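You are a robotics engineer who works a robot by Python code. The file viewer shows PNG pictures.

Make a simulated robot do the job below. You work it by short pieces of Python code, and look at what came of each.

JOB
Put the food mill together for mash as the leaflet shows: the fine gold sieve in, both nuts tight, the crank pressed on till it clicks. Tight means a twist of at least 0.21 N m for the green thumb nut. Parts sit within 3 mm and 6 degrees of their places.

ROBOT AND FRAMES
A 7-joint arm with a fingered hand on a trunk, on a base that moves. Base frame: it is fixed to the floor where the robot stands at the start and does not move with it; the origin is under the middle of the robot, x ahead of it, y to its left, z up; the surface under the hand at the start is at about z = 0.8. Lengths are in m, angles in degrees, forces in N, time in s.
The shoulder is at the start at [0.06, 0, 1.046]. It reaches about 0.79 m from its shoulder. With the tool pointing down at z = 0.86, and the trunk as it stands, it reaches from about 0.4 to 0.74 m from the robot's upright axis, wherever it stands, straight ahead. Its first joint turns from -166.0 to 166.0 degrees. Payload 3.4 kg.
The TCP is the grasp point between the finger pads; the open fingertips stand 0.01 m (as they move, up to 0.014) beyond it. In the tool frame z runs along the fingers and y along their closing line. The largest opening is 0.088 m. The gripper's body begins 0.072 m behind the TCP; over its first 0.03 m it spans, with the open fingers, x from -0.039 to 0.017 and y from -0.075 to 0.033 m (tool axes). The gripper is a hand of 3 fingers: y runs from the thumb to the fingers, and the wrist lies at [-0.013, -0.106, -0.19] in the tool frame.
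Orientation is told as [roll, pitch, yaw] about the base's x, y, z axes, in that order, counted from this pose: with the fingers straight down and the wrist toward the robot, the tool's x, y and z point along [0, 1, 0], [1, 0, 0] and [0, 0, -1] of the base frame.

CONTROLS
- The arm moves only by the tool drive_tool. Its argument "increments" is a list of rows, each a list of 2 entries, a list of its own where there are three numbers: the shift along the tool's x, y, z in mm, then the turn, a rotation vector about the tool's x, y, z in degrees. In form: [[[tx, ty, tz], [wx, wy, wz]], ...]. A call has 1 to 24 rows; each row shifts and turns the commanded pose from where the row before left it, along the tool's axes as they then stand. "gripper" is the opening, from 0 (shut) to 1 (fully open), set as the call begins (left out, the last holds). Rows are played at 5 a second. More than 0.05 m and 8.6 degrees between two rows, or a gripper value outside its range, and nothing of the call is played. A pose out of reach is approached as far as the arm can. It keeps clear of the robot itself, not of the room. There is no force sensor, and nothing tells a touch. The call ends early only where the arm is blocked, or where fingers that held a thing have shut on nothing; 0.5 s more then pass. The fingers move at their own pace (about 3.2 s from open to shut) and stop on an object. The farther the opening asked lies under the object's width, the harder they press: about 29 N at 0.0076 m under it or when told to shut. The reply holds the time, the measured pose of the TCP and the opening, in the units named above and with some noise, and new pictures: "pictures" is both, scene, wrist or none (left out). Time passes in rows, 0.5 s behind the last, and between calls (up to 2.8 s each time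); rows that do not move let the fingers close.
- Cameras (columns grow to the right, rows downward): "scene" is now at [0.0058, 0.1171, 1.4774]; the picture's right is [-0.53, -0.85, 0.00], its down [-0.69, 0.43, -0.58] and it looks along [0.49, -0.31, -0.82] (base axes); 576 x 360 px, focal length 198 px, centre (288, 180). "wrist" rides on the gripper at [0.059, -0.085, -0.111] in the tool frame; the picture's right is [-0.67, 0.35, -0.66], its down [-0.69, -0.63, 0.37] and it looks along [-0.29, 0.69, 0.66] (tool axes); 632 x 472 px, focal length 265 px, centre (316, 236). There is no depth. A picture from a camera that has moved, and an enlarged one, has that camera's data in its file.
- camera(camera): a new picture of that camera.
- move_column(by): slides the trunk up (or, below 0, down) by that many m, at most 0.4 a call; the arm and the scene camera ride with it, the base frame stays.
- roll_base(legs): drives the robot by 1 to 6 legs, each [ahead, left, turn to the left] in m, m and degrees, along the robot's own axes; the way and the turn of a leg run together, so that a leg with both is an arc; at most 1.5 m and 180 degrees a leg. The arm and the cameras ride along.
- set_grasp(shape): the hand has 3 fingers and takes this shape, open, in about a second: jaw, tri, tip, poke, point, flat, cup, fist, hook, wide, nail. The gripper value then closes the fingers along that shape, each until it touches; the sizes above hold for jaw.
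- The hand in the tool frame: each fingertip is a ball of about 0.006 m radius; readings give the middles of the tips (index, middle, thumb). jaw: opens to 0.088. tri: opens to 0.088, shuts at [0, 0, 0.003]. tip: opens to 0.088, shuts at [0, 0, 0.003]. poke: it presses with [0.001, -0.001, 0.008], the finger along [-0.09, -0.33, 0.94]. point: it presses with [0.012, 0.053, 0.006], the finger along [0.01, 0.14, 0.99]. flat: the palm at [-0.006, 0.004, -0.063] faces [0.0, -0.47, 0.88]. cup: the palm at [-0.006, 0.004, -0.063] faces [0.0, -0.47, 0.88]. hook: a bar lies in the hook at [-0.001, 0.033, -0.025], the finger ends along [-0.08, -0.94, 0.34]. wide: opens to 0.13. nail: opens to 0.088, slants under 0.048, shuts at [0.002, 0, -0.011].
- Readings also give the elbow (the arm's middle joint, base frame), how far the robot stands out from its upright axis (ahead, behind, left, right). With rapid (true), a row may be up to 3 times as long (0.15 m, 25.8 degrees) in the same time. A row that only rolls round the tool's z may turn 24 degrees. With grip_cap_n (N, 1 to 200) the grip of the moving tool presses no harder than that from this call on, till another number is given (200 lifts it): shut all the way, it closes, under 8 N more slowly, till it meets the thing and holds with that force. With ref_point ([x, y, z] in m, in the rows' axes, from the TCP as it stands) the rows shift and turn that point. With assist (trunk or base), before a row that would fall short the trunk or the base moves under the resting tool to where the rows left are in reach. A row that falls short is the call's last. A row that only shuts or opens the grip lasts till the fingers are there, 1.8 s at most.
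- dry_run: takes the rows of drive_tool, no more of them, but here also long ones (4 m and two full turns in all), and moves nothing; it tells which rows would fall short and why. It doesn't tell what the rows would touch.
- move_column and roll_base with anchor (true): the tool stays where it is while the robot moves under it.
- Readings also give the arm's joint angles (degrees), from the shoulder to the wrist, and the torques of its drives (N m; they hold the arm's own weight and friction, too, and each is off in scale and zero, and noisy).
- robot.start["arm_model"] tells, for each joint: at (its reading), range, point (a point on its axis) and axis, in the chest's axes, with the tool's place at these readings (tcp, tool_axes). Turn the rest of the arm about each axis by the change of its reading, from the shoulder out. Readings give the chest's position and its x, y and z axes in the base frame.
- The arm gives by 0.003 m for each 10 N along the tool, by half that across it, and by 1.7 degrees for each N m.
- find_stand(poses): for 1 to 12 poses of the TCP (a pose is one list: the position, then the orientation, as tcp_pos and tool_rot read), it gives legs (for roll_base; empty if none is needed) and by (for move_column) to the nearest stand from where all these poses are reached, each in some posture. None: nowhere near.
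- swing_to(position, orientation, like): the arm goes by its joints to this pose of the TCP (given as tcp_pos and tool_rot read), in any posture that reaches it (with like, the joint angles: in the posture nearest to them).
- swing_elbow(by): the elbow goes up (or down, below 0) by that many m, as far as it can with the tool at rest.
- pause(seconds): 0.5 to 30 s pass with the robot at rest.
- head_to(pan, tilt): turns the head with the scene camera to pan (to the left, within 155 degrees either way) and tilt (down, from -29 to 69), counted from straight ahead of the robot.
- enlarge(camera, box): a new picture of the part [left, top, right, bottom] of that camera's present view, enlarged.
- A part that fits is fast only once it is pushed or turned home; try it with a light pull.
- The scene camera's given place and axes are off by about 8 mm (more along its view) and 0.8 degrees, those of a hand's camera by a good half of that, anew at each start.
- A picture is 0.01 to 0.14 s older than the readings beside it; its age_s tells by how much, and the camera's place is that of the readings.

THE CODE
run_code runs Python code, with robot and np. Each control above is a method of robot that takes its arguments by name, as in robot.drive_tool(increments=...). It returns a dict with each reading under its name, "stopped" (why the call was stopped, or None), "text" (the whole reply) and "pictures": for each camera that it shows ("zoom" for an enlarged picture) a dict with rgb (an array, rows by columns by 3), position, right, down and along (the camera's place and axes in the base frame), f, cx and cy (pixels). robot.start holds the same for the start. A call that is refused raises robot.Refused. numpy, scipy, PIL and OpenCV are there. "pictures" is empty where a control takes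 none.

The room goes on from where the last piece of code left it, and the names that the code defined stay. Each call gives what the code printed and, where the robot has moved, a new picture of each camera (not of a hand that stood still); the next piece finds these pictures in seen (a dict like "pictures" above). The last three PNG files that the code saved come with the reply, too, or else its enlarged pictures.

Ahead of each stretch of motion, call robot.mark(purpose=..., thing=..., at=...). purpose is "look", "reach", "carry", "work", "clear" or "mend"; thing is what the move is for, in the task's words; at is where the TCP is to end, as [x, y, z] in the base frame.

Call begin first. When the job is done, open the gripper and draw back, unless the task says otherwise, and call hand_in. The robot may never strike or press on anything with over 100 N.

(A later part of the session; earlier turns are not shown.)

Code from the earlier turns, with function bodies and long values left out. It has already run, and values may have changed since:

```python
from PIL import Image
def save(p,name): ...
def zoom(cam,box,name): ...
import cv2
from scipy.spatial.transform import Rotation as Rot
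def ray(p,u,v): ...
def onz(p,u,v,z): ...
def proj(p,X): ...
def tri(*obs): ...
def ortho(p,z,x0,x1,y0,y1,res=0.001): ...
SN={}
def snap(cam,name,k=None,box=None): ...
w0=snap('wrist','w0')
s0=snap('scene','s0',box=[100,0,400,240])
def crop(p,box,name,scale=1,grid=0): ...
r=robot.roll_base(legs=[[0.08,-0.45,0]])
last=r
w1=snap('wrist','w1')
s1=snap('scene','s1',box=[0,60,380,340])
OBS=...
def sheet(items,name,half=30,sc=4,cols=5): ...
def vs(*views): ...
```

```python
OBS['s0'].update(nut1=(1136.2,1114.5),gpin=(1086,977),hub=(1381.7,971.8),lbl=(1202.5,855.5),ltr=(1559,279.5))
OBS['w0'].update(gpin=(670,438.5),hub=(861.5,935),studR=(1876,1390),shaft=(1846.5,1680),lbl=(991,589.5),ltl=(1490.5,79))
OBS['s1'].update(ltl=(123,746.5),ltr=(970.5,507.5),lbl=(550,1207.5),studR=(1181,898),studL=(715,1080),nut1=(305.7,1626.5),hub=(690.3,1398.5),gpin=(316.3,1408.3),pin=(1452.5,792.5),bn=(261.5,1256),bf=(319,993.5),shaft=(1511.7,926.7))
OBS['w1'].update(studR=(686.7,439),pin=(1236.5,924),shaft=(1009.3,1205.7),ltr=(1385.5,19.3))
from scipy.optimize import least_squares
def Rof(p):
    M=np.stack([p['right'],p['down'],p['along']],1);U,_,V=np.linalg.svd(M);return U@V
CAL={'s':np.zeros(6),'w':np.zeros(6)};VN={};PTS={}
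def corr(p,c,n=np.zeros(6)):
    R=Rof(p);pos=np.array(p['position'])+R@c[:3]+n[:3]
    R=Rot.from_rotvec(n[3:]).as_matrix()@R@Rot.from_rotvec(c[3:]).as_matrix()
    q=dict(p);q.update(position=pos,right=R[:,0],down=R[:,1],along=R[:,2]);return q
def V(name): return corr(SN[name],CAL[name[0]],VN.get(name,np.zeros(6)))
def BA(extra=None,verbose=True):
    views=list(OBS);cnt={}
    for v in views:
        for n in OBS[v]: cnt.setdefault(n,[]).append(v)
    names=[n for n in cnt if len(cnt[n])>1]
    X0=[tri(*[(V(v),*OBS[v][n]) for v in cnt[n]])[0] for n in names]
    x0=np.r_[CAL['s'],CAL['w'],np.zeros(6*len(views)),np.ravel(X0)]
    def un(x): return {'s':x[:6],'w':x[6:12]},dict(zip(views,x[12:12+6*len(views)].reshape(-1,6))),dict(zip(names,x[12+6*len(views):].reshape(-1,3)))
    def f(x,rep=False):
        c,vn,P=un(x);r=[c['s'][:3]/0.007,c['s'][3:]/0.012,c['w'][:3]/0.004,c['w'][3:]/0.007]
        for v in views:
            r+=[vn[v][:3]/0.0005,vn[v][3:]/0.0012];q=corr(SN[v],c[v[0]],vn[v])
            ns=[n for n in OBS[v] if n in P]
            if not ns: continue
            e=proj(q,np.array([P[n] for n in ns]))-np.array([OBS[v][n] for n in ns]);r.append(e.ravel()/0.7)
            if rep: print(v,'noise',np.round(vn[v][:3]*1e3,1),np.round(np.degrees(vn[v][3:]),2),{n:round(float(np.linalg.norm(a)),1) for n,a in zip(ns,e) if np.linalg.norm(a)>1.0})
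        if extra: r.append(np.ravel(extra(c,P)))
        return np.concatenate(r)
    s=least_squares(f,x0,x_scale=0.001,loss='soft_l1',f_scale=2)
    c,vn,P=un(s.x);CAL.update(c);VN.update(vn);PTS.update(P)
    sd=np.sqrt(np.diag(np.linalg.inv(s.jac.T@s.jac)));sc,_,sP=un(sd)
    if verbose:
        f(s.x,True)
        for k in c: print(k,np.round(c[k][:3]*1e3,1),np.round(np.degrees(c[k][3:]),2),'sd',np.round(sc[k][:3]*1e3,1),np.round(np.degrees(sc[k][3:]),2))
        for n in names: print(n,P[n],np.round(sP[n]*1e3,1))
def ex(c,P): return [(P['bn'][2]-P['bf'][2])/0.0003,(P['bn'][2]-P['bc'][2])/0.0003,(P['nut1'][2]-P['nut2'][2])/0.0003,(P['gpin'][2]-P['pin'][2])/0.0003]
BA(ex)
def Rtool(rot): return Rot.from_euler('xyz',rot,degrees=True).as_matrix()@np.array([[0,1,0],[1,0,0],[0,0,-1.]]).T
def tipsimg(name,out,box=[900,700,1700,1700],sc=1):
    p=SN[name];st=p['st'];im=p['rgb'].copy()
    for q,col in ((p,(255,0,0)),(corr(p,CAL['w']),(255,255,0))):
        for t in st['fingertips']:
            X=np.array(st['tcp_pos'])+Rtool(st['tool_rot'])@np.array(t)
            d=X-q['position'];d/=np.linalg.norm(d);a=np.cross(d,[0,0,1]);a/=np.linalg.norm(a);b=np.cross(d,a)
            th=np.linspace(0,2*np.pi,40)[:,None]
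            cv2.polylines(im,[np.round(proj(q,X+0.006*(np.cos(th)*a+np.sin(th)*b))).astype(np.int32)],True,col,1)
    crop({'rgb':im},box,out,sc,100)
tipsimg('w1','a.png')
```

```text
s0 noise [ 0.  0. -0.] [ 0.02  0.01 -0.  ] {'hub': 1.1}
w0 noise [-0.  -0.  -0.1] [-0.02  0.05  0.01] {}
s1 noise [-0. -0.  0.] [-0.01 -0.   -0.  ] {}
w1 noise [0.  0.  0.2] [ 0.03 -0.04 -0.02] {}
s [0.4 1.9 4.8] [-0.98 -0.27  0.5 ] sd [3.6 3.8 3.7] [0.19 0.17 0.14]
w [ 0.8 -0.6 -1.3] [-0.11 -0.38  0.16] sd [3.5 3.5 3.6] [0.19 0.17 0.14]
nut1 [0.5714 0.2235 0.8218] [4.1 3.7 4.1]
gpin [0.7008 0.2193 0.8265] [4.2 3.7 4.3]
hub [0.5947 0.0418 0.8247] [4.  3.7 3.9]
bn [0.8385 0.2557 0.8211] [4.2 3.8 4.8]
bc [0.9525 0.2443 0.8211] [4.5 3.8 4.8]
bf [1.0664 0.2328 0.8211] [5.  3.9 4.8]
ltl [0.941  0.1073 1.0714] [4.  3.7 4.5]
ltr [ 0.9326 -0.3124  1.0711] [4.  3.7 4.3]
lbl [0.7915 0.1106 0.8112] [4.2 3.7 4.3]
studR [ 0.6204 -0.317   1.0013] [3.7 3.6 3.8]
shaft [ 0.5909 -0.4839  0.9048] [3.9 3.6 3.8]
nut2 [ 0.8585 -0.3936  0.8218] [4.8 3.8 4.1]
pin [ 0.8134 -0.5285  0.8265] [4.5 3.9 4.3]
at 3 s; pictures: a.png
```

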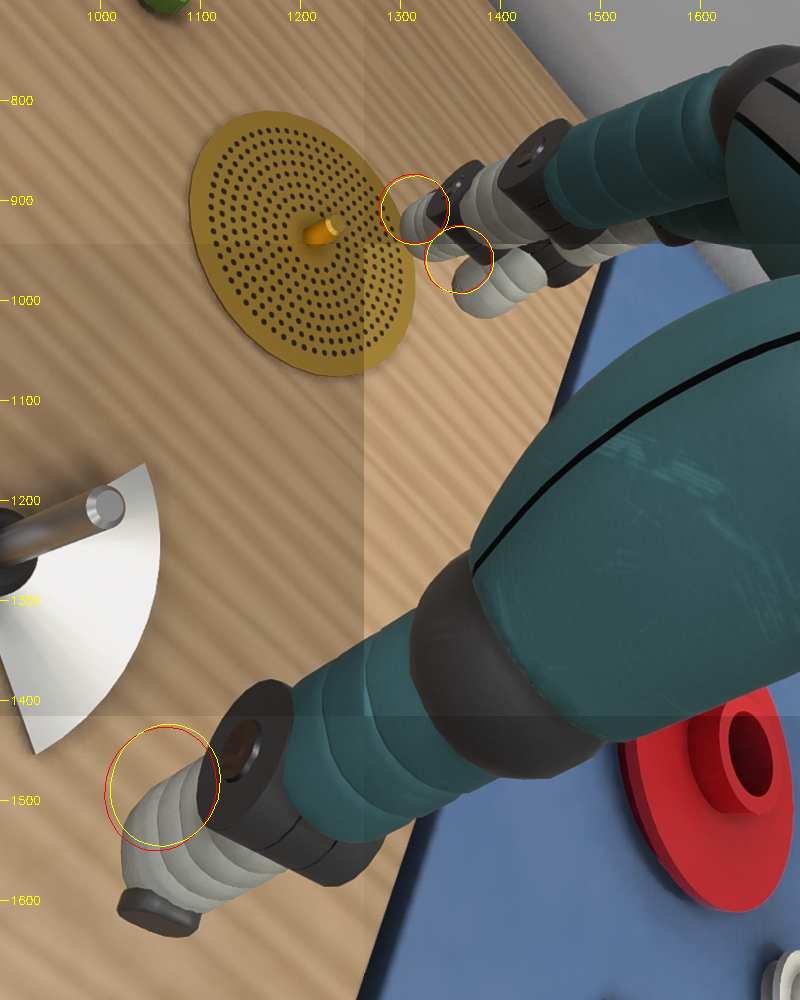

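```python
# wrist camera in the tool frame, as given
def cam_in_tool(name):
    p=SN[name];st=p['st'];Rt=Rtool(st['tool_rot']);R=Rt.T@Rof(p)
    return dict(position=Rt.T@(p['position']-np.array(st['tcp_pos'])),right=R[:,0],down=R[:,1],along=R[:,2],f=p['f'],cx=p['cx'],cy=p['cy'])
for n in('w0','w1'):print(cam_in_tool(n))
def meancam():
    cs=[cam_in_tool(n) for n in SN if n[0]=='w']
    return {k:np.mean([c[k] for c in cs],0) for k in cs[0]}
CT=meancam()
TIPOBS=[([0.0047,0.0491,0.0017],(1334,928)),([-0.0082,0.0498,0.0028],(1386,985)),([-0.0003,-0.0502,0.0006],(1079,1555))]
def ex(c,P):
    q=corr(CT,c['w'])
    r=[(P['bn'][2]-P['bf'][2])/0.0003,(P['bn'][2]-P['bc'][2])/0.0003,(P['nut1'][2]-P['nut2'][2])/0.0003,(P['gpin'][2]-P['pin'][2])/0.0003]
    for X,uv in TIPOBS: r+=list((proj(q,X)-uv)/4)
    return r
BA(ex);tipsimg('w1','a.png',[1250,830,1500,1060],4);tipsimg('w1','b.png',[950,1380,1250,1680],3)
```

```text
{'position': array([ 0.0602, -0.0848, -0.1122]), 'right': array([-0.6701,  0.3461, -0.6566]), 'down': array([-0.6851, -0.6289,  0.3676]), 'along': array([-0.2857,  0.6962,  0.6586]), 'f': np.float64(1059.6000000000001), 'cx': np.float64(1264.0), 'cy': np.float64(944.0)}
{'position': array([ 0.0585, -0.0855, -0.1121]), 'right': array([-0.6695,  0.3496, -0.6554]), 'down': array([-0.6861, -0.6291,  0.3654]), 'along': array([-0.2845,  0.6943,  0.661 ]), 'f': np.float64(1059.6000000000001), 'cx': np.float64(1264.0), 'cy': np.float64(944.0)}
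s0 noise [ 0.   0.1 -0. ] [ 0.02  0.01 -0.  ] {'hub': 1.1}
w0 noise [-0.1 -0.  -0.1] [-0.02  0.05  0.01] {}
s1 noise [ 0. -0. -0.] [-0.01 -0.   -0.  ] {}
w1 noise [0.1 0.  0.2] [ 0.02 -0.05 -0.02] {}
s [-4.2  1.3 11.5] [-1.02 -0.26  0.47] sd [1.7 2.1 1.8] [0.18 0.16 0.13]
w [-1.9 -3.5  5.9] [-0.13 -0.43  0.13] sd [0.5 0.8 1.1] [0.18 0.16 0.13]
nut1 [0.5768 0.2253 0.8161] [1.5 1.2 1.9]
gpin [0.7063 0.2211 0.8207] [1.7 1.3 2.1]
hub [0.6002 0.0436 0.819 ] [1.4 1.  1.5]
bn [0.8442 0.2577 0.8151] [1.9 1.4 2.6]
bc [0.958  0.2463 0.8151] [2.4 1.5 2.6]
bf [1.0718 0.2347 0.8151] [3.  1.6 2.6]
ltl [0.9467 0.1092 1.0655] [1.6 1.1 2.1]
ltr [ 0.9385 -0.3105  1.0652] [1.7 1.1 1.8]
lbl [0.797  0.1125 0.8054] [1.9 1.2 2.1]
studR [ 0.6262 -0.3152  0.9955] [0.9 0.8 1.1]
shaft [ 0.5967 -0.4823  0.899 ] [1.2 1.  1.4]
nut2 [ 0.8639 -0.3918  0.8161] [2.8 1.2 1.9]
pin [ 0.819  -0.5267  0.8207] [2.4 1.6 2.1]
at 3 s; pictures: a.png, b.png
```

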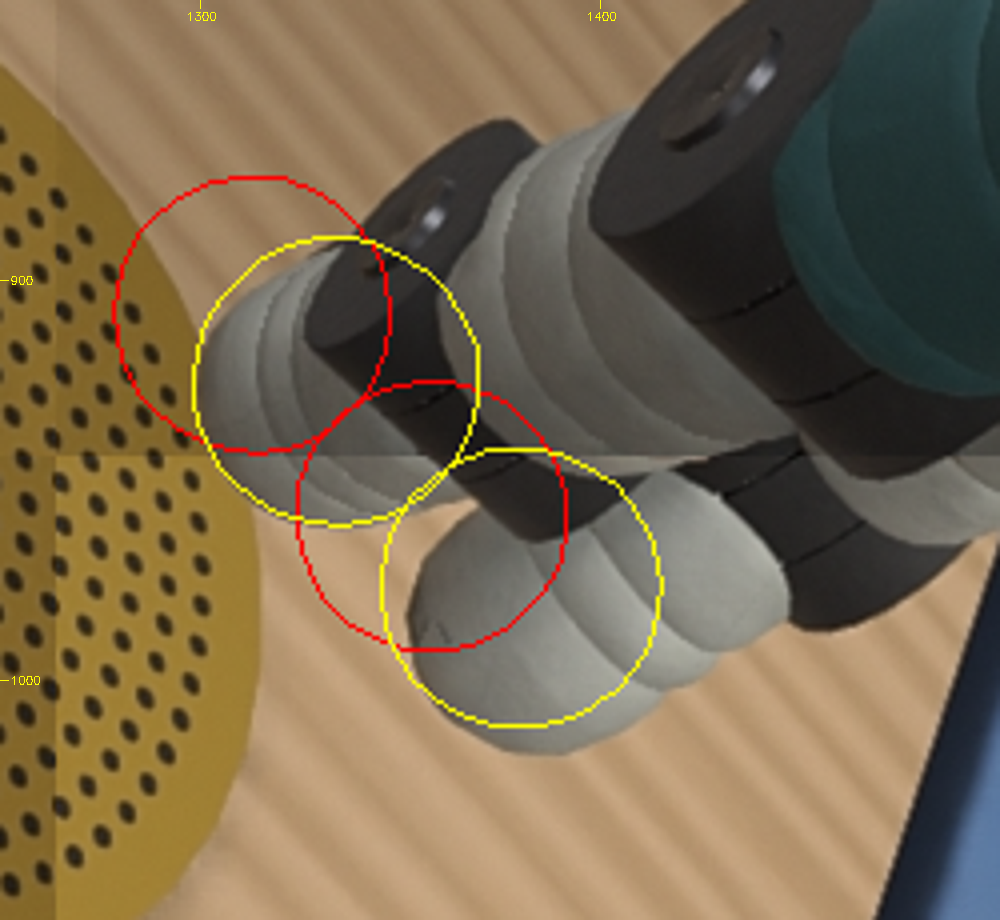

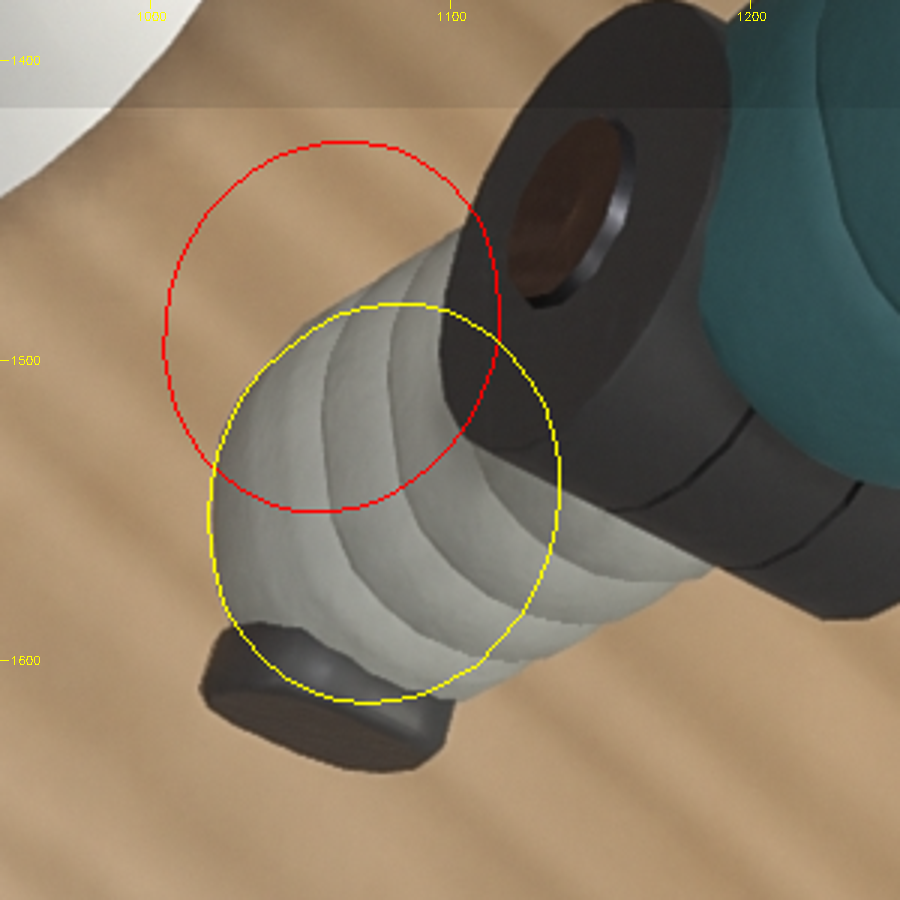

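```python
sL=onz(V('s1'),*OBS['s1']['studL'],PTS['studR'][2]);print('studL',sL,'mid',(sL+PTS['studR'])/2,np.linalg.norm(sL-PTS['studR']),np.linalg.norm(PTS['bn']-PTS['bf']))
C=(sL+PTS['studR'])/2
def onaxis(p,u,v,xy):
    o,d=ray(p,u,v);t=(np.array(xy[:2])-o[:2])@d[:2]/(d[:2]@d[:2]);X=o+t*d;return round(X[2],4),round(np.linalg.norm(X[:2]-xy[:2]),4)
def fitcirc(obs,x0,fix=None):
    def f(x):
        r=[np.linalg.norm(onz(V(v),*uv,x[2])[:2]-x[:2])-x[3] for v,uvs in obs.items() for uv in uvs]
        if fix: r+=[(x[i]-x0[i])*10 for i in fix]
        return r
    s=least_squares(f,x0);return s.x,np.round(s.fun*1e3,1)
c1=lambda x,y:(750+x/1.3,700+y/1.3); b1=lambda x,y:(x/0.8,y/0.8); a1=lambda x,y:(x+100,y+480)
print('rim outer',fitcirc({'s1':[c1(27,480),c1(375,220),c1(559,350),c1(190,622),c1(400,559),c1(150,300)],'w1':[b1(0,345),b1(310,394),b1(595,240),b1(520,60)]},[C[0],C[1],0.97,0.1]))
print('hole',fitcirc({'s1':[c1(239,545),c1(425,392),c1(300,440),c1(500,413),c1(250,590)],'w1':[b1(0,42),b1(200,115),b1(340,225),b1(387,330)]},[C[0],C[1],0.9,0.06]))
print('seat outer top',fitcirc({'s1':[c1(202,535),c1(425,361),c1(280,413),c1(218,600)],'w1':[b1(430,320),b1(390,220),b1(420,365)]},[C[0],C[1],0.9,0.06],fix=[0,1]))
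print('sieve',fitcirc({'s1':[c1(805,160),c1(900,226),c1(1032,135)],'w1':[b1(871,718),b1(935,648),b1(990,861),b1(1052,790)]},[*PTS['pin'][:2],0.8,0.06]))
print('tab corner',tri((V('s1'),*c1(620,297)),(V('w1'),*b1(529,468))),tri((V('s1'),*c1(601,259)),(V('w1'),*b1(605,431))))
print('stud base',onaxis(V('w1'),*b1(529,403),PTS['studR']))
print('hubtop',onaxis(V('w1'),*b1(719,1000),PTS['shaft']),onaxis(V('s1'),*c1(1012,386),PTS['shaft']))
for a,b in [((895,416),(642,864)),((1018,494),(549,1100)),((1140,413),(749,1163)),((1008,300),(836,930))]:
    X,e=tri((V('s1'),*c1(*a)),(V('w1'),*b1(*b)));print('blade',X,e,np.linalg.norm(X[:2]-PTS['shaft'][:2]))
def size(v,n,px): 
    q=V(v);return px*((PTS[n]-q['position'])@q['along'])/q['f']
print('shaft d',size('w1','shaft',41),'pin d',size('w1','pin',22.5),'stud d',size('w1','studR',34),'nut d',size('w1','nut2',60),'nut hole',size('w1','nut2',14),'hub',size('w0','hub',69))
print('bridge corners',[onz(V('s0'),*uv,0.8151) for uv in [(973.5,900.5),(1012,889.5),(970.5,694.5),(937,703.5)]])
print('knob',tri((V('s0'),1475,959),(V('w0'),933,1114)))
print('table edge',[onz(V('s0'),*uv,0.8) for uv in[(1042,1328),(1830,953),(866,724),(1845,407)]])
print('base',fitcirc({'s1':[c1(400,815),c1(708,570),c1(560,423),c1(600,752)],'w1':[b1(0,163),b1(100,738),b1(497,540),b1(380,690)]},[C[0],C[1],0.81,0.11]))
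```

```text
studL [ 0.6312 -0.0869  0.9955] mid [ 0.6287 -0.201   0.9955] 0.22841896402469722 0.22875728251781433
rim outer (array([ 0.6313, -0.2001,  0.9718,  0.1015]), array([ 0.7,  1.2,  0.3,  0.8, -2.6,  0.3,  1. ,  0.5,  0.3, -2.5]))
hole (array([ 0.627 , -0.201 ,  0.903 ,  0.0621]), array([-0.5,  0.7,  0.2, -0.3,  0.6, -0.3,  0.1, -0.4, -0.1]))
seat outer top (array([ 0.6286, -0.201 ,  0.9119,  0.0718]), array([-0.2,  0.9,  0.2,  2. , -0.8, -1.3, -0.7, -0.2,  0.3]))
sieve (array([ 0.8164, -0.5256,  0.8037,  0.0697]), array([-0.5, -0.2,  0.2,  0.4,  0.4, -0.1, -0.1]))
tab corner (array([ 0.6113, -0.3289,  0.9767]), [0.0, 0.0]) (array([ 0.639 , -0.3291,  0.975 ]), [0.0001, 0.0001])
stud base (np.float64(0.9767), np.float64(0.0003))
hubtop (np.float64(0.8268), np.float64(0.0002)) (np.float64(0.8271), np.float64(0.0))
blade [ 0.6314 -0.4256  0.803 ] [0.0003, 0.0003] 0.06647486631525405
blade [ 0.536  -0.4543  0.823 ] [0.0001, 0.0001] 0.06682585918165182
blade [ 0.5617 -0.5379  0.8029] [0.0001, 0.0001] 0.06572491370161183
blade [ 0.6568 -0.5095  0.8214] [0.0001, 0.0001] 0.06598892721405493
shaft d 0.011311277297502963 pin d 0.010839537160548939 stud d 0.006451908407501335 nut d 0.028670447140021718 nut hole 0.006689770999338401 hub 0.02480748612101024
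bridge corners [array([0.8325, 0.2724, 0.8151]), array([0.8284, 0.2454, 0.8151]), array([1.0828, 0.2195, 0.8151]), array([1.086 , 0.2465, 0.8151])]
knob (array([ 0.5506, -0.0113,  0.847 ]), [0.0006, 0.0006])
table edge [array([0.4702, 0.3208, 0.8   ]), array([ 0.456 , -0.2436,  0.8   ]), array([1.1157, 0.3072, 0.8   ]), array([ 1.0931, -0.7103,  0.8   ])]
base (array([ 0.6277, -0.2022,  0.8138,  0.1113]), array([-1.1,  0.3,  0.1,  1.8,  0.3, -1.2, -0.1, -0.1]))
at 3 s; pictures: none, as the robot has not moved
```

```python
from scipy.spatial.transform import Slerp
AM=robot.start['arm_model']
def fk(q,full=False):
    R=np.eye(3);t=np.zeros(3);pts=[];axs=[]
    for i in range(7):
        a=np.array(AM['axis'][i]);a=a/np.linalg.norm(a);p=np.array(AM['point'][i])
        pts.append(R@p+t);axs.append(R@a)
        Ri=Rot.from_rotvec(a*np.radians(q[i]-AM['at'][i])).as_matrix()
        t=R@(p-Ri@p)+t;R=R@Ri
    P=R@np.array(AM['tcp'])+t;RR=R@np.array(AM['tool_axes']).T
    return (P,RR,np.array(pts),np.array(axs)) if full else (P,RR)
LO,HI=np.array(AM['range']).T
def ik(P,R,chest,q0=None):
    q0=np.array(AM['at'] if q0 is None else q0,float);P=np.array(P)-np.array(chest)
    def f(q):
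        p,r=fk(q);return np.r_[(p-P)*1000,Rot.from_matrix(r@R.T).as_rotvec()*300,(q-q0)*0.003]
    s=least_squares(f,np.clip(q0,LO+.1,HI-.1),bounds=(LO,HI));return s.x,np.linalg.norm(s.fun[:6])
def rpy(R): return Rot.from_matrix(R@np.array([[0,1,0],[1,0,0],[0,0,-1.]])).as_euler('xyz',degrees=True)
CMD={}
def sync(r): CMD['p']=np.array(r['tcp_pos'],float);CMD['R']=Rtool(r['tool_rot'])
def plan(wps,v=0.035,w=7.0,blend=0.04,start=None,ramp=2.0):
    """smooth path through waypoints (pos, rpy or matrix); rounded corners, eased ends"""
    p0,R0=start or (CMD['p'],CMD['R'])
    P=[p0]+[np.array(a[0],float) for a in wps];Rs=[R0]
    for a in wps: Rs.append(Rs[-1] if a[1] is None else (a[1] if np.ndim(a[1])==2 else Rtool(a[1])))
    L=[max(np.linalg.norm(P[i+1]-P[i])/v,np.degrees(Rot.from_matrix(Rs[i].T@Rs[i+1]).magnitude())/w,1e-6) for i in range(len(wps))]
    T=np.r_[0,np.cumsum(L)];sl=Slerp(T,Rot.from_matrix(Rs));P=np.array(P)
    lin=lambda t:np.array([np.interp(t,T,P[:,k]) for k in range(3)])
    def pos(t):
        for i in range(1,len(T)-1):
            b=min(blend/v,L[i-1]/2,L[i]/2)
            if abs(t-T[i])<b:
                s=(t-T[i]+b)/(2*b);return (1-s)**2*lin(T[i]-b)+2*s*(1-s)*P[i]+s*s*lin(T[i]+b)
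        return lin(t)
    n=1
    while True:
        k=np.arange(n)+0.5;sp=np.minimum(1,np.minimum(k,n-k)/ramp) if ramp else np.ones(n)
        if sp.sum()>=T[-1]-1e-9: break
        n+=1
    ts=np.minimum(np.cumsum(sp)/sp.sum()*T[-1],T[-1])
    return [(pos(t),sl(t).as_matrix()) for t in ts]
def torows(poses,start=None):
    p,R=start or (CMD['p'],CMD['R']);rows=[]
    for p1,R1 in poses:
        rows.append([[round(float(x),3) for x in R.T@(p1-p)*1000],[round(float(x),3) for x in np.degrees(Rot.from_matrix(R.T@R1).as_rotvec())]]);p,R=p1,R1
    return rows
LOG=[]
def show(r):
    e=np.array(r['tcp_pos'])-CMD['p']
    print('t',r['time'],'tcp',r['tcp_pos'],r['tool_rot'],'gap',r['finger_gap'],'err mm',np.round(e*1e3,1),'stop',r['stopped']);print('  q',r['joint angles'],'tau',r['joint torques'],'tips',r['fingertips'])
def run(poses,quiet=False,**kw):
    global last
    for i in range(0,len(poses),24):
        ch=poses[i:i+24];r=robot.drive_tool(increments=torows(ch),**kw);last=r
        CMD['p'],CMD['R']=ch[-1];LOG.append((dict(CMD),{k:v for k,v in r.items() if k!='pictures'}))
        if r['stopped']: print(r['text']);sync(r);raise RuntimeError('stopped')
    if not quiet: show(r)
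    return r
def go(wps,v=0.035,w=7.0,blend=0.04,ramp=2.0,**kw): return run(plan(wps,v,w,blend,ramp=ramp),**kw)
def hold(n=1,**kw): return run([(CMD['p'],CMD['R'])]*n,**kw)
def dry(wps,**kw):
    ps=plan(wps,**kw);ps=ps[::-1][::int(np.ceil(len(ps)/24))][::-1];print(robot.dry_run(increments=torows(ps))['text'])
def shot(name,box=None,k=None):
    p=snap('wrist' if name[0]=='w' else 'scene',name,k=k,box=box);p['st']={k:v for k,v in last.items() if k!='pictures'};p['cmd']=dict(CMD);return p
sync(last)
for ch in [(0.16,-0.448,1.046)]:
    for n,P,y in [('sieve',(0.818,-0.526,0.817),-7),('paddle',(0.597,-0.482,0.885),-5),('paddleup',(0.597,-0.482,1.09),-5),('mill',(0.628,-0.2,0.92),28),('millup',(0.628,-0.2,1.09),28)]:
        print(n,*[np.round(a,1) for a in ik(P,Rtool([0,0,y]),ch)])
pz=zoom('scene',[220,200,412,320],'a.png');print(pz['f'],pz['cx'],pz['cy'])
for z in (0.75,0.78,0.81,0.84,0.87): print(z,proj(corr(pz,CAL['s']),[0.0785+0.0605,-0.4485,z]))
```

```text
sieve [ 8.3 54.1 -1.  73.9  6.8 15.1 -7.6] 0.0
paddle [ 27.5   5.6  20.  137.7   2.3  -0.   -5.6] 0.0
paddleup [  0.  -16.2  -6.4 117.1  -1.1  41.9  -1.3] 0.0
mill [-31.8  17.6  -1.6 112.6  -4.6  12.9   6.6] 0.0
millup [-22.3   5.6   8.7  94.9  -3.7  42.7   4.5] 0.0
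594.6 204.0 -60.0
0.75 [277.3867 232.4803]
0.78 [280.0696 227.96  ]
0.81 [282.9739 223.0665]
0.84 [286.1283 217.7519]
0.87 [289.5664 211.9591]
at 3 s; pictures: a.png
```

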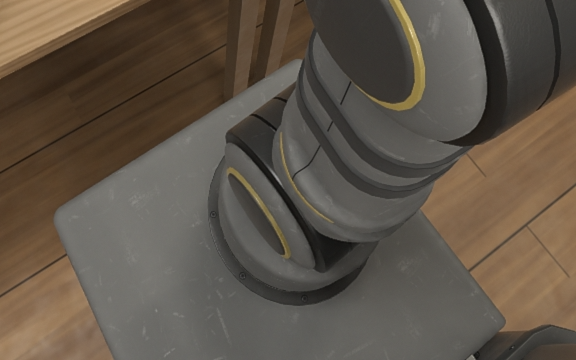

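```python
robot.mark(purpose='reach',thing='fine gold sieve',at=[0.818,-0.525,0.817])
last=robot.roll_base(legs=[[0.08,0,0]]);sync(last);show(last)
wp=[((0.815,-0.525,0.93),[0,0,-7]),((0.817,-0.525,0.86),None)]
dry(wp)
r=go(wp,gripper=0.4);print(r['robot x, y, heading'],r['chest position'])
w2=shot('w2',box=[0,0,474,472]);
print({n:proj(V('w2'),PTS[n]) for n in('pin','nut2','lbl')})
crop(w2,[700,700,1800,1700],'a.png',1,100)
```

```text
t 4.0 tcp [0.6248, -0.459, 1.0582] [-0.1, 0.0, -0.1] gap 0.0877 err mm [0. 0. 0.] stop None
  q [-3.0, -8.8, -6.8, 116.3, 2.4, 35.5, -5.5] tau [-0.14, -3.78, -0.08, -4.03, 0.12, -0.76, 0.03] tips [[0.0047, 0.0491, 0.0017], [-0.0082, 0.0498, 0.0028], [-0.0003, -0.0502, 0.0006]]
every row is in reach
fingertips at the last pose, as now bent (base frame): [[0.868, -0.527, 0.858], [0.867, -0.541, 0.857], [0.769, -0.52, 0.859]]
t 6.6 tcp [0.8184, -0.5238, 0.8619] [0.0, 0.2, -7.1] gap 0.0335 err mm [1.4 1.2 1.9] stop None
  q [4.6, 48.8, -6.1, 74.6, 13.6, 20.3, -11.3] tau [0.2, -9.55, -0.45, -3.69, 0.08, -0.69, 0.0] tips [[0.006, 0.0226, 0.0044], [-0.0082, 0.0242, 0.0035], [-0.0003, -0.0238, 0.003]]
[0.1622, -0.448, -0.3] [0.1605, -0.4471, 1.0471]
{'pin': array([1113.6962, 1226.5284]), 'nut2': array([502.0428, 494.1346]), 'lbl': array([9281.8331, 6085.7132])}
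at 7 s; pictures: scene, wrist, a.png
```

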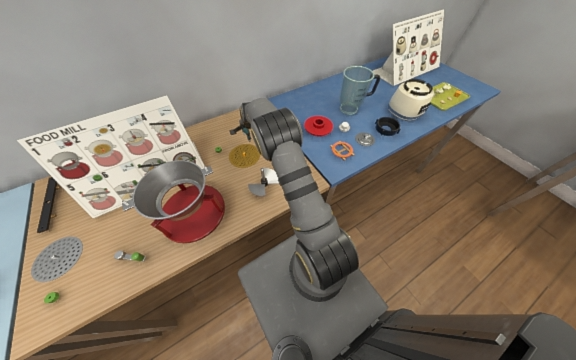

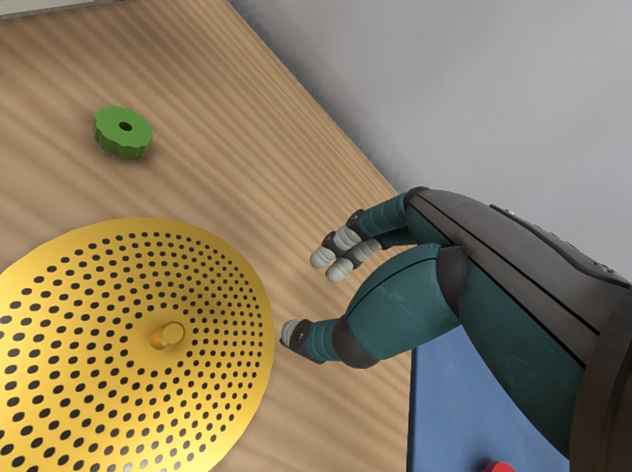

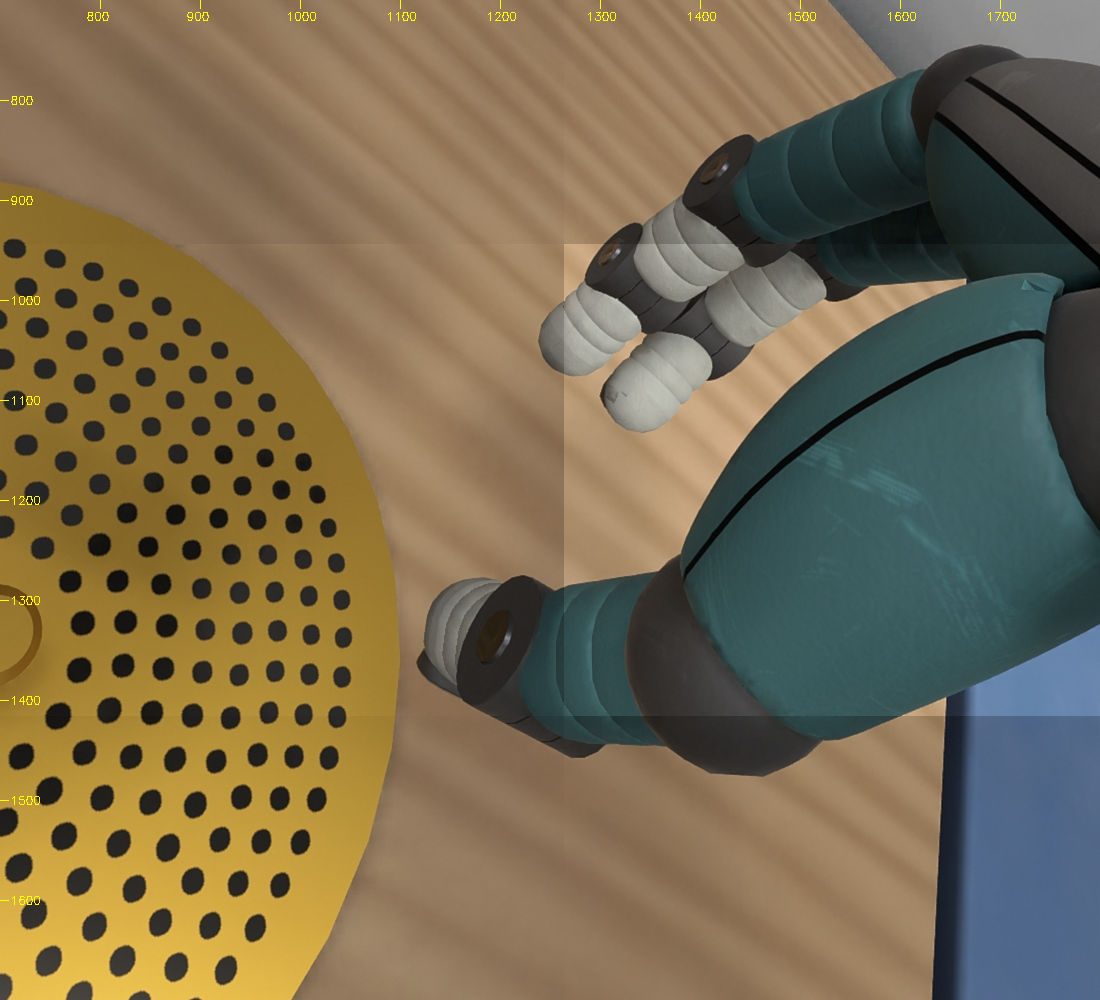

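```python
s2=shot('s2',box=[0,60,380,340])
print('pin now',onz(V('w2'),696,1330,0.8207))
OBS['w2']=dict(nut2=(501,505),pin2=(696,1330))
PTS['pin2']=onz(V('w2'),696,1330,0.8207);PTS['studL']=sL
OBS['s2']={n:tuple(proj(V('s2'),PTS[n])) for n in ['nut1','nut2','gpin','hub','bn','bc','ltl','ltr','lbl','studR','studL','shaft','pin2']}
sheet(vs('s2'),'a.png');sheet(vs('w2'),'b.png',half=70,sc=3,cols=2)
crop(s2,[700,550,1900,1500],'c.png',1,100)
```

```text
pin now [ 0.7782 -0.4798  0.8207]
at 7 s; pictures: a.png, b.png, c.png
```

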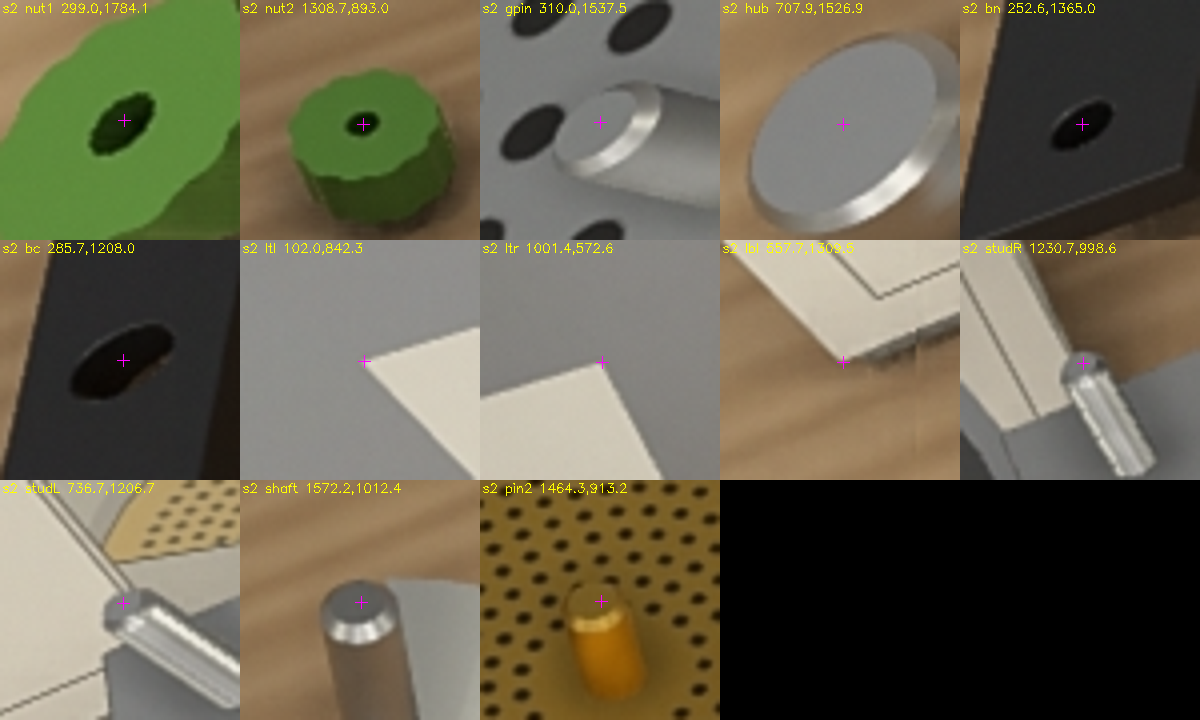

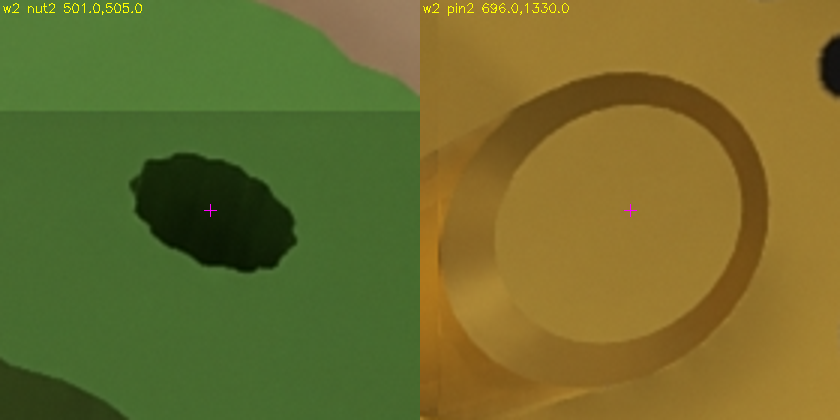

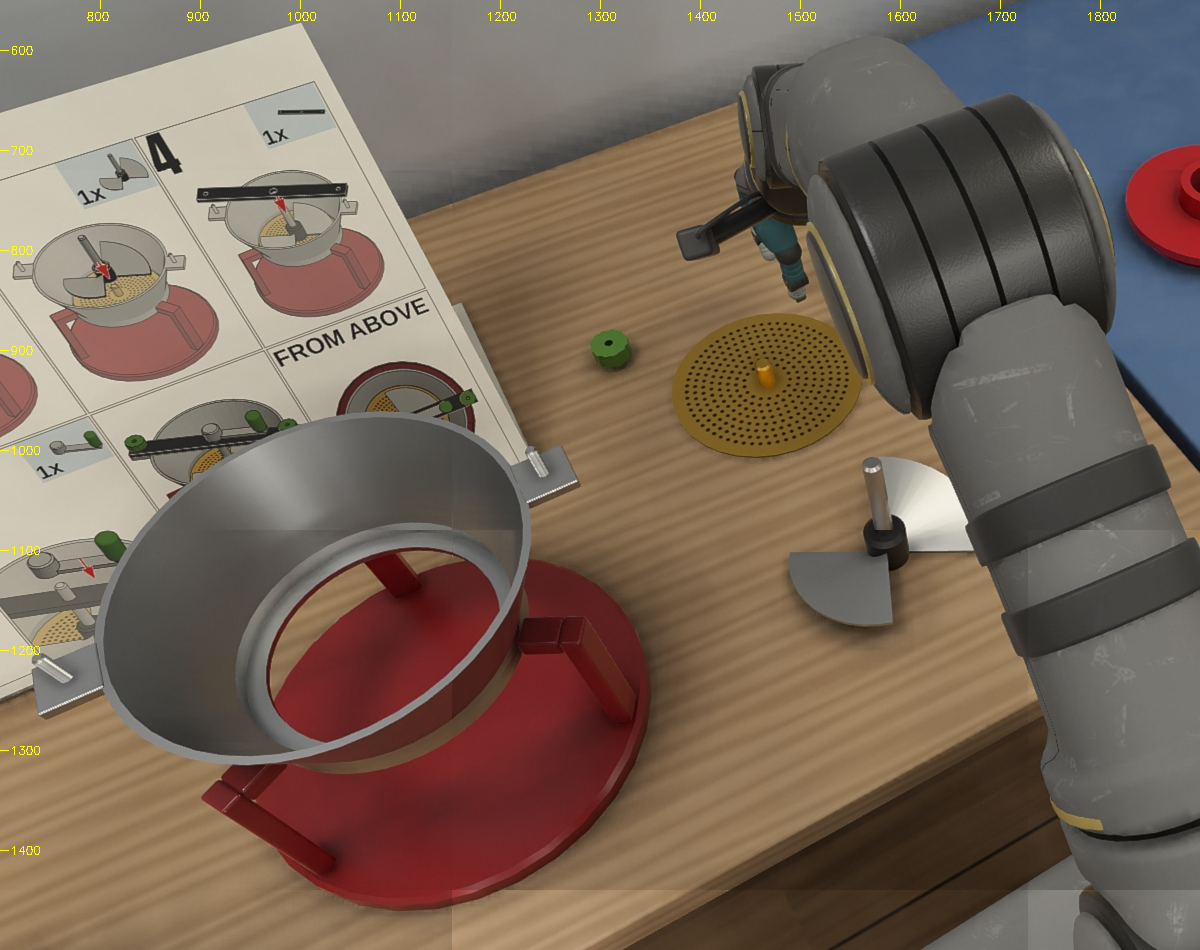

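```python
OBS['w2']=dict(nut2=(502,505.7),pin2=(692,1334.3))
OBS['s2'].update(nut1=(298.5,1785),gpin=(309,1538.5),hub=(707.5,1527),pin2=(1463,913.2),bn=(252.4,1365.3),bc=(285.5,1208.5),studL=(736,1206.7))
TIPOBS+=[([0.006,0.0226,0.0044],(1276,1039)),([-0.0082,0.0242,0.0035],(1339,1094)),([-0.0003,-0.0238,0.003],(1174,1332))]
CT=meancam();BA(ex)
print([np.round(proj(corr(CT,CAL['w']),X)-uv,1) for X,uv in TIPOBS]);print(cam_in_tool('w2'),CT)
def toolpose(name):
    # tool pose implied by the (adjusted) wrist camera
    q=V(name);c=corr(CT,CAL['w']);R=Rof(q)@Rof(c).T;return q['position']-R@c['position'],R
p,R=toolpose('w2');print(p,rpy(R),CMD['p'])
```

```text
s0 noise [ 0.   0.1 -0. ] [0.03 0.01 0.01] {'hub': 1.1}
w0 noise [-0.1 -0.  -0.2] [-0.02  0.06  0.01] {}
s1 noise [-0.  -0.1  0.2] [-0.01  0.   -0.  ] {}
w1 noise [-0.  -0.1  0.1] [ 0.01 -0.04 -0.03] {}
w2 noise [0.1 0.2 0.1] [ 0.01 -0.01  0.  ] {}
s2 noise [ 0.  -0.  -0.2] [-0.01 -0.01 -0.01] {}
s [-5.6  0.3 10.3] [-1.12 -0.14  0.43] sd [1.3 1.4 1.4] [0.09 0.11 0.11]
w [-1.7 -4.5  5.4] [-0.27 -0.51  0.06] sd [0.4 0.5 0.9] [0.11 0.1  0.12]
nut1 [0.5764 0.2258 0.8157] [1.1 1.1 1.3]
gpin [0.7056 0.2214 0.8204] [1.3 1.1 1.5]
hub [0.5998 0.0439 0.8188] [1.  0.8 1.2]
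bn [0.8443 0.2583 0.8136] [1.5 1.3 1.8]
bc [0.9578 0.2466 0.8137] [1.8 1.3 1.8]
bf [1.0713 0.2348 0.8136] [2.2 1.4 1.8]
ltl [0.9473 0.1096 1.0643] [1.3 1.  1.5]
ltr [ 0.9388 -0.3104  1.0644] [1.5 0.8 1.2]
lbl [0.7969 0.1128 0.8043] [1.4 1.  1.5]
studR [ 0.626  -0.3149  0.9957] [0.7 0.7 1. ]
shaft [ 0.5962 -0.4821  0.8994] [0.8 0.8 1.3]
studL [ 0.6324 -0.0858  0.9943] [4.2 2.2 4.1]
nut2 [ 0.8631 -0.3919  0.8157] [1.  0.8 1.3]
pin [ 0.8184 -0.5267  0.8204] [1.4 0.9 1.5]
pin2 [ 0.7779 -0.4791  0.8208] [0.8 0.8 1.4]
[array([3.8, 2.4]), array([-2.6, -3.3]), array([5.6, 0.2]), array([-9.4,  0.9]), array([-4. , -3.2]), array([1.3, 1.1])]
{'position': array([ 0.0585, -0.0857, -0.1094]), 'right': array([-0.6688,  0.3489, -0.6565]), 'down': array([-0.6866, -0.6284,  0.3656]), 'along': array([-0.285 ,  0.6953,  0.6598]), 'f': np.float64(1059.6000000000001), 'cx': np.float64(1264.0), 'cy': np.float64(944.0)} {'position': array([ 0.0591, -0.0853, -0.1112]), 'right': array([-0.6695,  0.3482, -0.6562]), 'down': array([-0.686 , -0.6288,  0.3662]), 'along': array([-0.2851,  0.6953,  0.6598]), 'f': np.float64(1059.6000000000001), 'cx': np.float64(1264.0), 'cy': np.float64(944.0)}
[ 0.8181 -0.5241  0.8602] [-0.0229  0.2075 -7.0539] [ 0.817 -0.525  0.86 ]
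at 7 s; pictures: none, as the robot has not moved
```

```python
CT['position']=np.array([0.059,-0.0852,-0.1111])
def campose(p=None):
    p=p or robot.camera(camera='wrist')['pictures']['wrist']
    R=Rof(p)@Rof(CT).T;return np.array(p['position'])-R@CT['position'],R
def resync(a=1.0):
    p,R=campose();CMD['p']=CMD['p']+a*(p-CMD['p']);CMD['R']=Rot.from_rotvec(a*Rot.from_matrix(R@CMD['R'].T).as_rotvec()).as_matrix()@CMD['R']
resync(0.8)
Rg=Rtool([0,0,-3]);G=PTS['pin2']-Rg@np.array([-0.001,0.0005,0]);G[2]=0.8175
robot.mark(purpose='reach',thing='fine gold sieve',at=G.round(3).tolist())
r=go([((G[0],G[1],0.85),Rg),(G,None)],v=0.025,blend=0.015)
p,R=campose();print(p,rpy(R),CMD['p'])
w3=shot('w3',box=[158,118,474,472]);print(proj(V('w3'),PTS['pin2']))
crop(w3,[900,850,1600,1550],'a.png',1.4,50)
```

```text
t 8.3 tcp [0.7802, -0.479, 0.8169] [-0.1, -0.1, -2.9] gap 0.0335 err mm [ 2.8 -1.  -0.6] stop None
  q [3.8, 45.8, -1.3, 89.6, 13.3, 7.8, -14.2] tau [0.05, -8.69, -0.03, -3.38, 0.09, -0.69, 0.01] tips [[0.006, 0.0226, 0.0044], [-0.0082, 0.0242, 0.0035], [-0.0003, -0.0238, 0.003]]
[ 0.7798 -0.4802  0.8164] [-0.0794 -0.0658 -2.8045] [ 0.7774 -0.478   0.8175]
[1270.1299 1174.5253]
at 8 s; pictures: scene, wrist, a.png
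```

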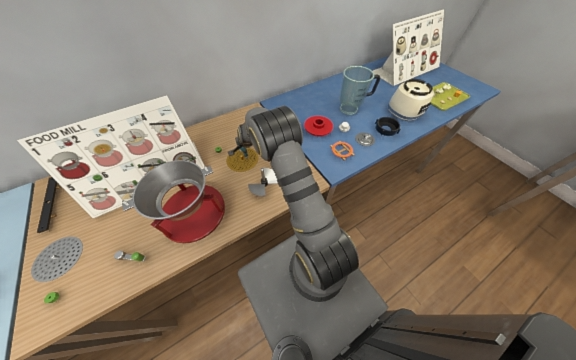

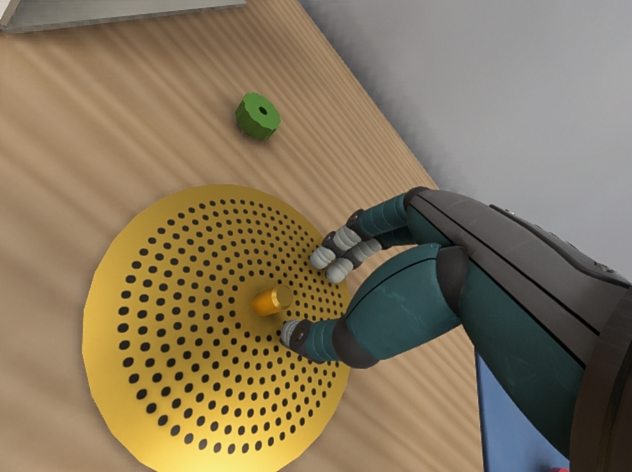

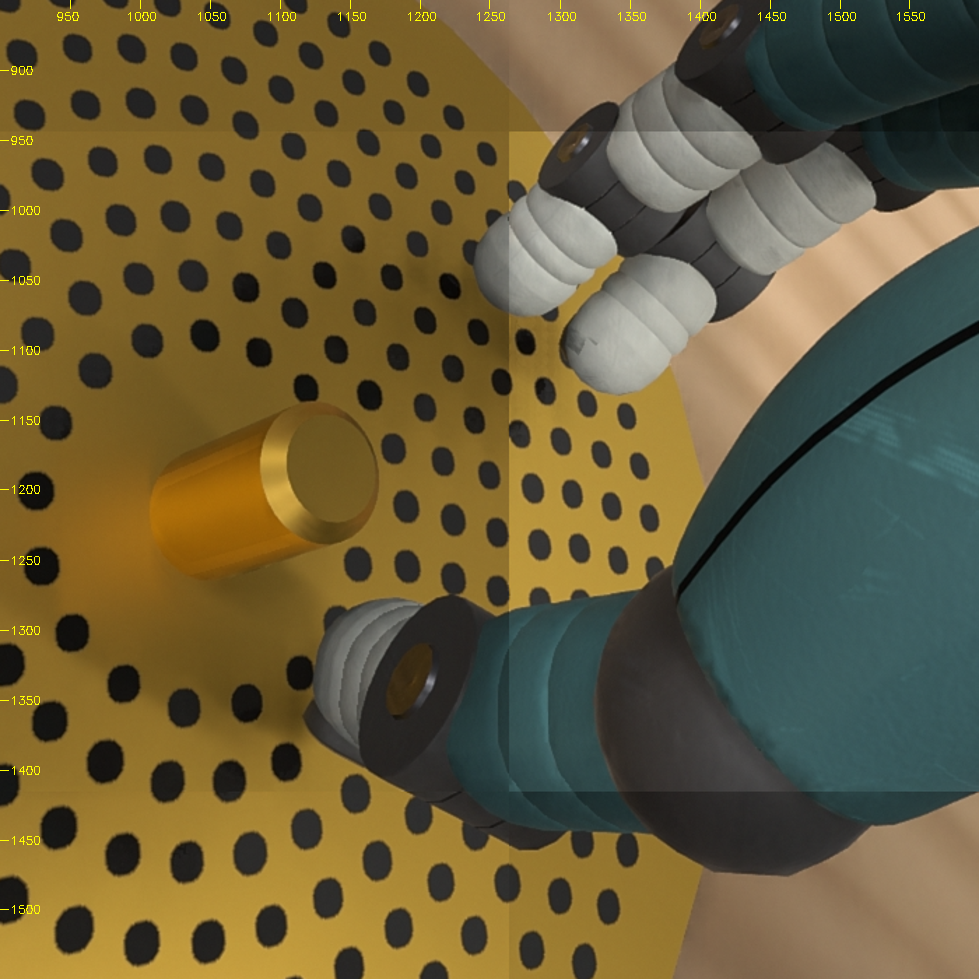

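```python
print('w3',onz(V('w3'),1135,1183,0.8207))
r=robot.camera(camera='wrist');print(r['text'],r['taken'])
p,R=campose();print(p,rpy(R),CMD['p'])
w4=shot('w4',box=[158,0,474,472])
crop(w4,[900,850,1600,1550],'a.png',1.4,50)
s3=shot('s3',box=[192,120,288,180]);crop(s3,[1200,750,1650,1080],'b.png',2.5,50)
print(proj(V('s3'),PTS['pin2']),proj(V('s3'),onz(V('w3'),1135,1183,0.8207)),proj(V('w4'),PTS['nut2']))
sheet([('w4','nut2',proj(V('w4'),PTS['nut2']))],'c.png',half=40,cols=1)
```

```text
w3 [ 0.7645 -0.4621  0.8207]
taken 
[ 0.7798 -0.4802  0.8164] [-0.0794 -0.0658 -2.8045] [ 0.7774 -0.478   0.8175]
[1463.325   913.0747] [1449.8972  934.4146] [1047.5477  445.1451]
at 8 s; pictures: a.png, b.png, c.png
```

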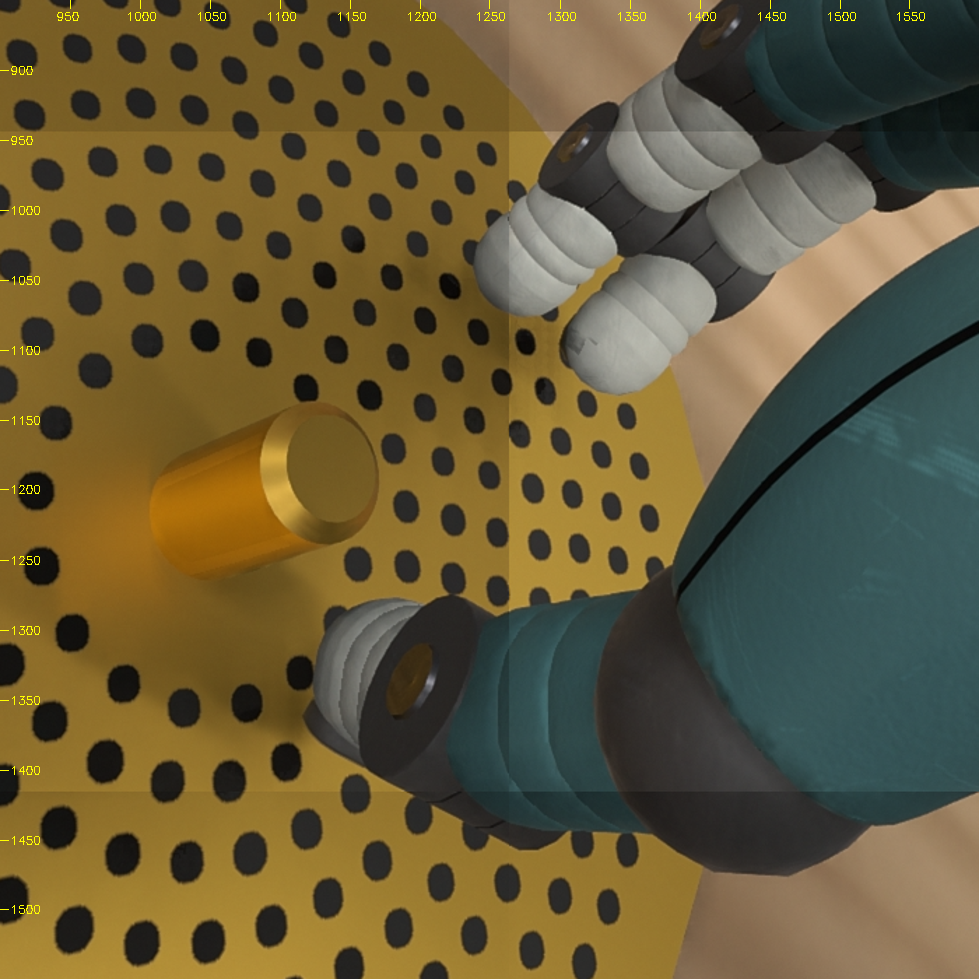

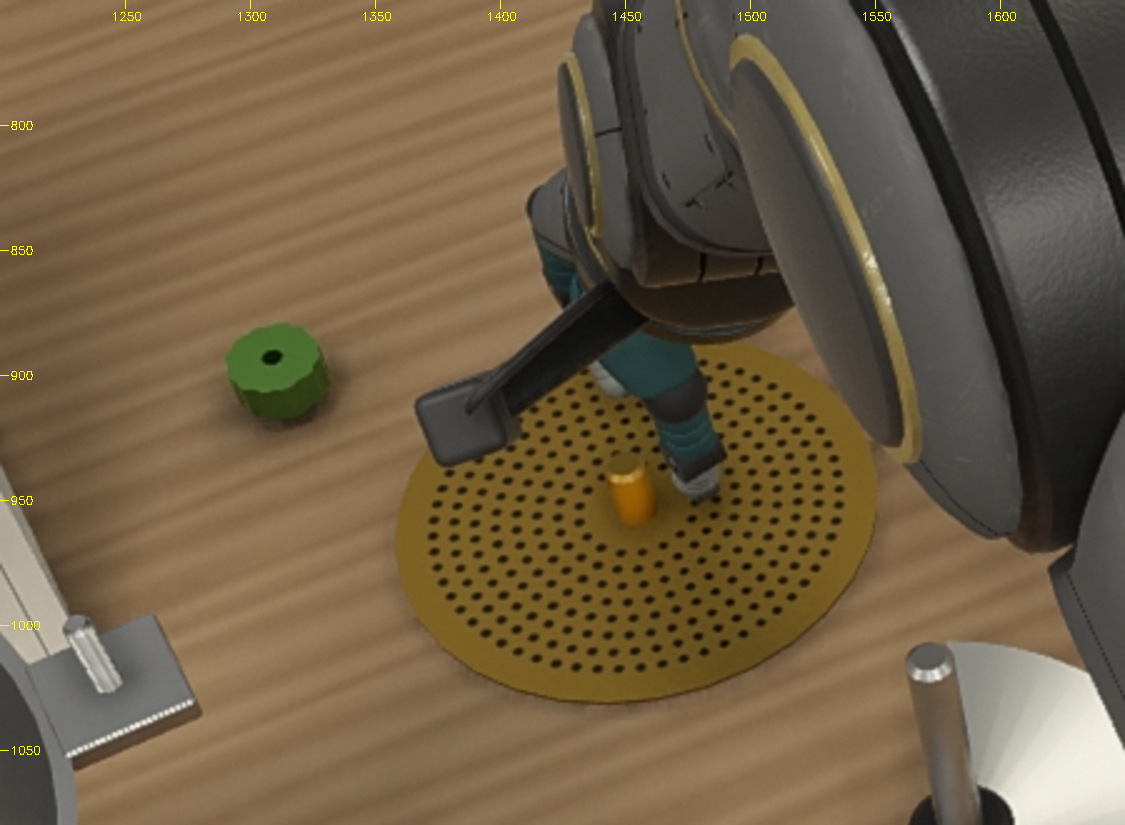

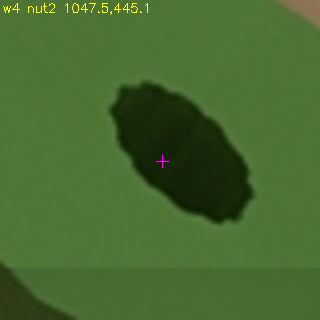

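```python
last=robot.pause(seconds=0.6);show(last)
p,R=campose();print(p,rpy(R),CMD['p'])
w5=shot('w5',box=[158,0,474,472])
crop(w5,[900,850,1600,1550],'a.png',1.4,50)
sheet([('w5','nut2',proj(V('w5'),PTS['nut2']))],'c.png',half=40,cols=1)
```

```text
t 8.9 tcp [0.7795, -0.4797, 0.8164] [-0.1, -0.1, -2.9] gap 0.0335 err mm [ 2.1 -1.7 -1.1] stop None
  q [3.8, 45.8, -1.2, 89.6, 13.3, 7.7, -14.2] tau [-0.06, -9.11, -0.24, -3.5, 0.05, -0.59, 0.03] tips [[0.006, 0.0226, 0.0044], [-0.0082, 0.0242, 0.0035], [-0.0003, -0.0238, 0.003]]
[ 0.7796 -0.4798  0.8159] [-0.0696 -0.0542 -2.7852] [ 0.7774 -0.478   0.8175]
at 9 s; pictures: scene, wrist, a.png, c.png
```

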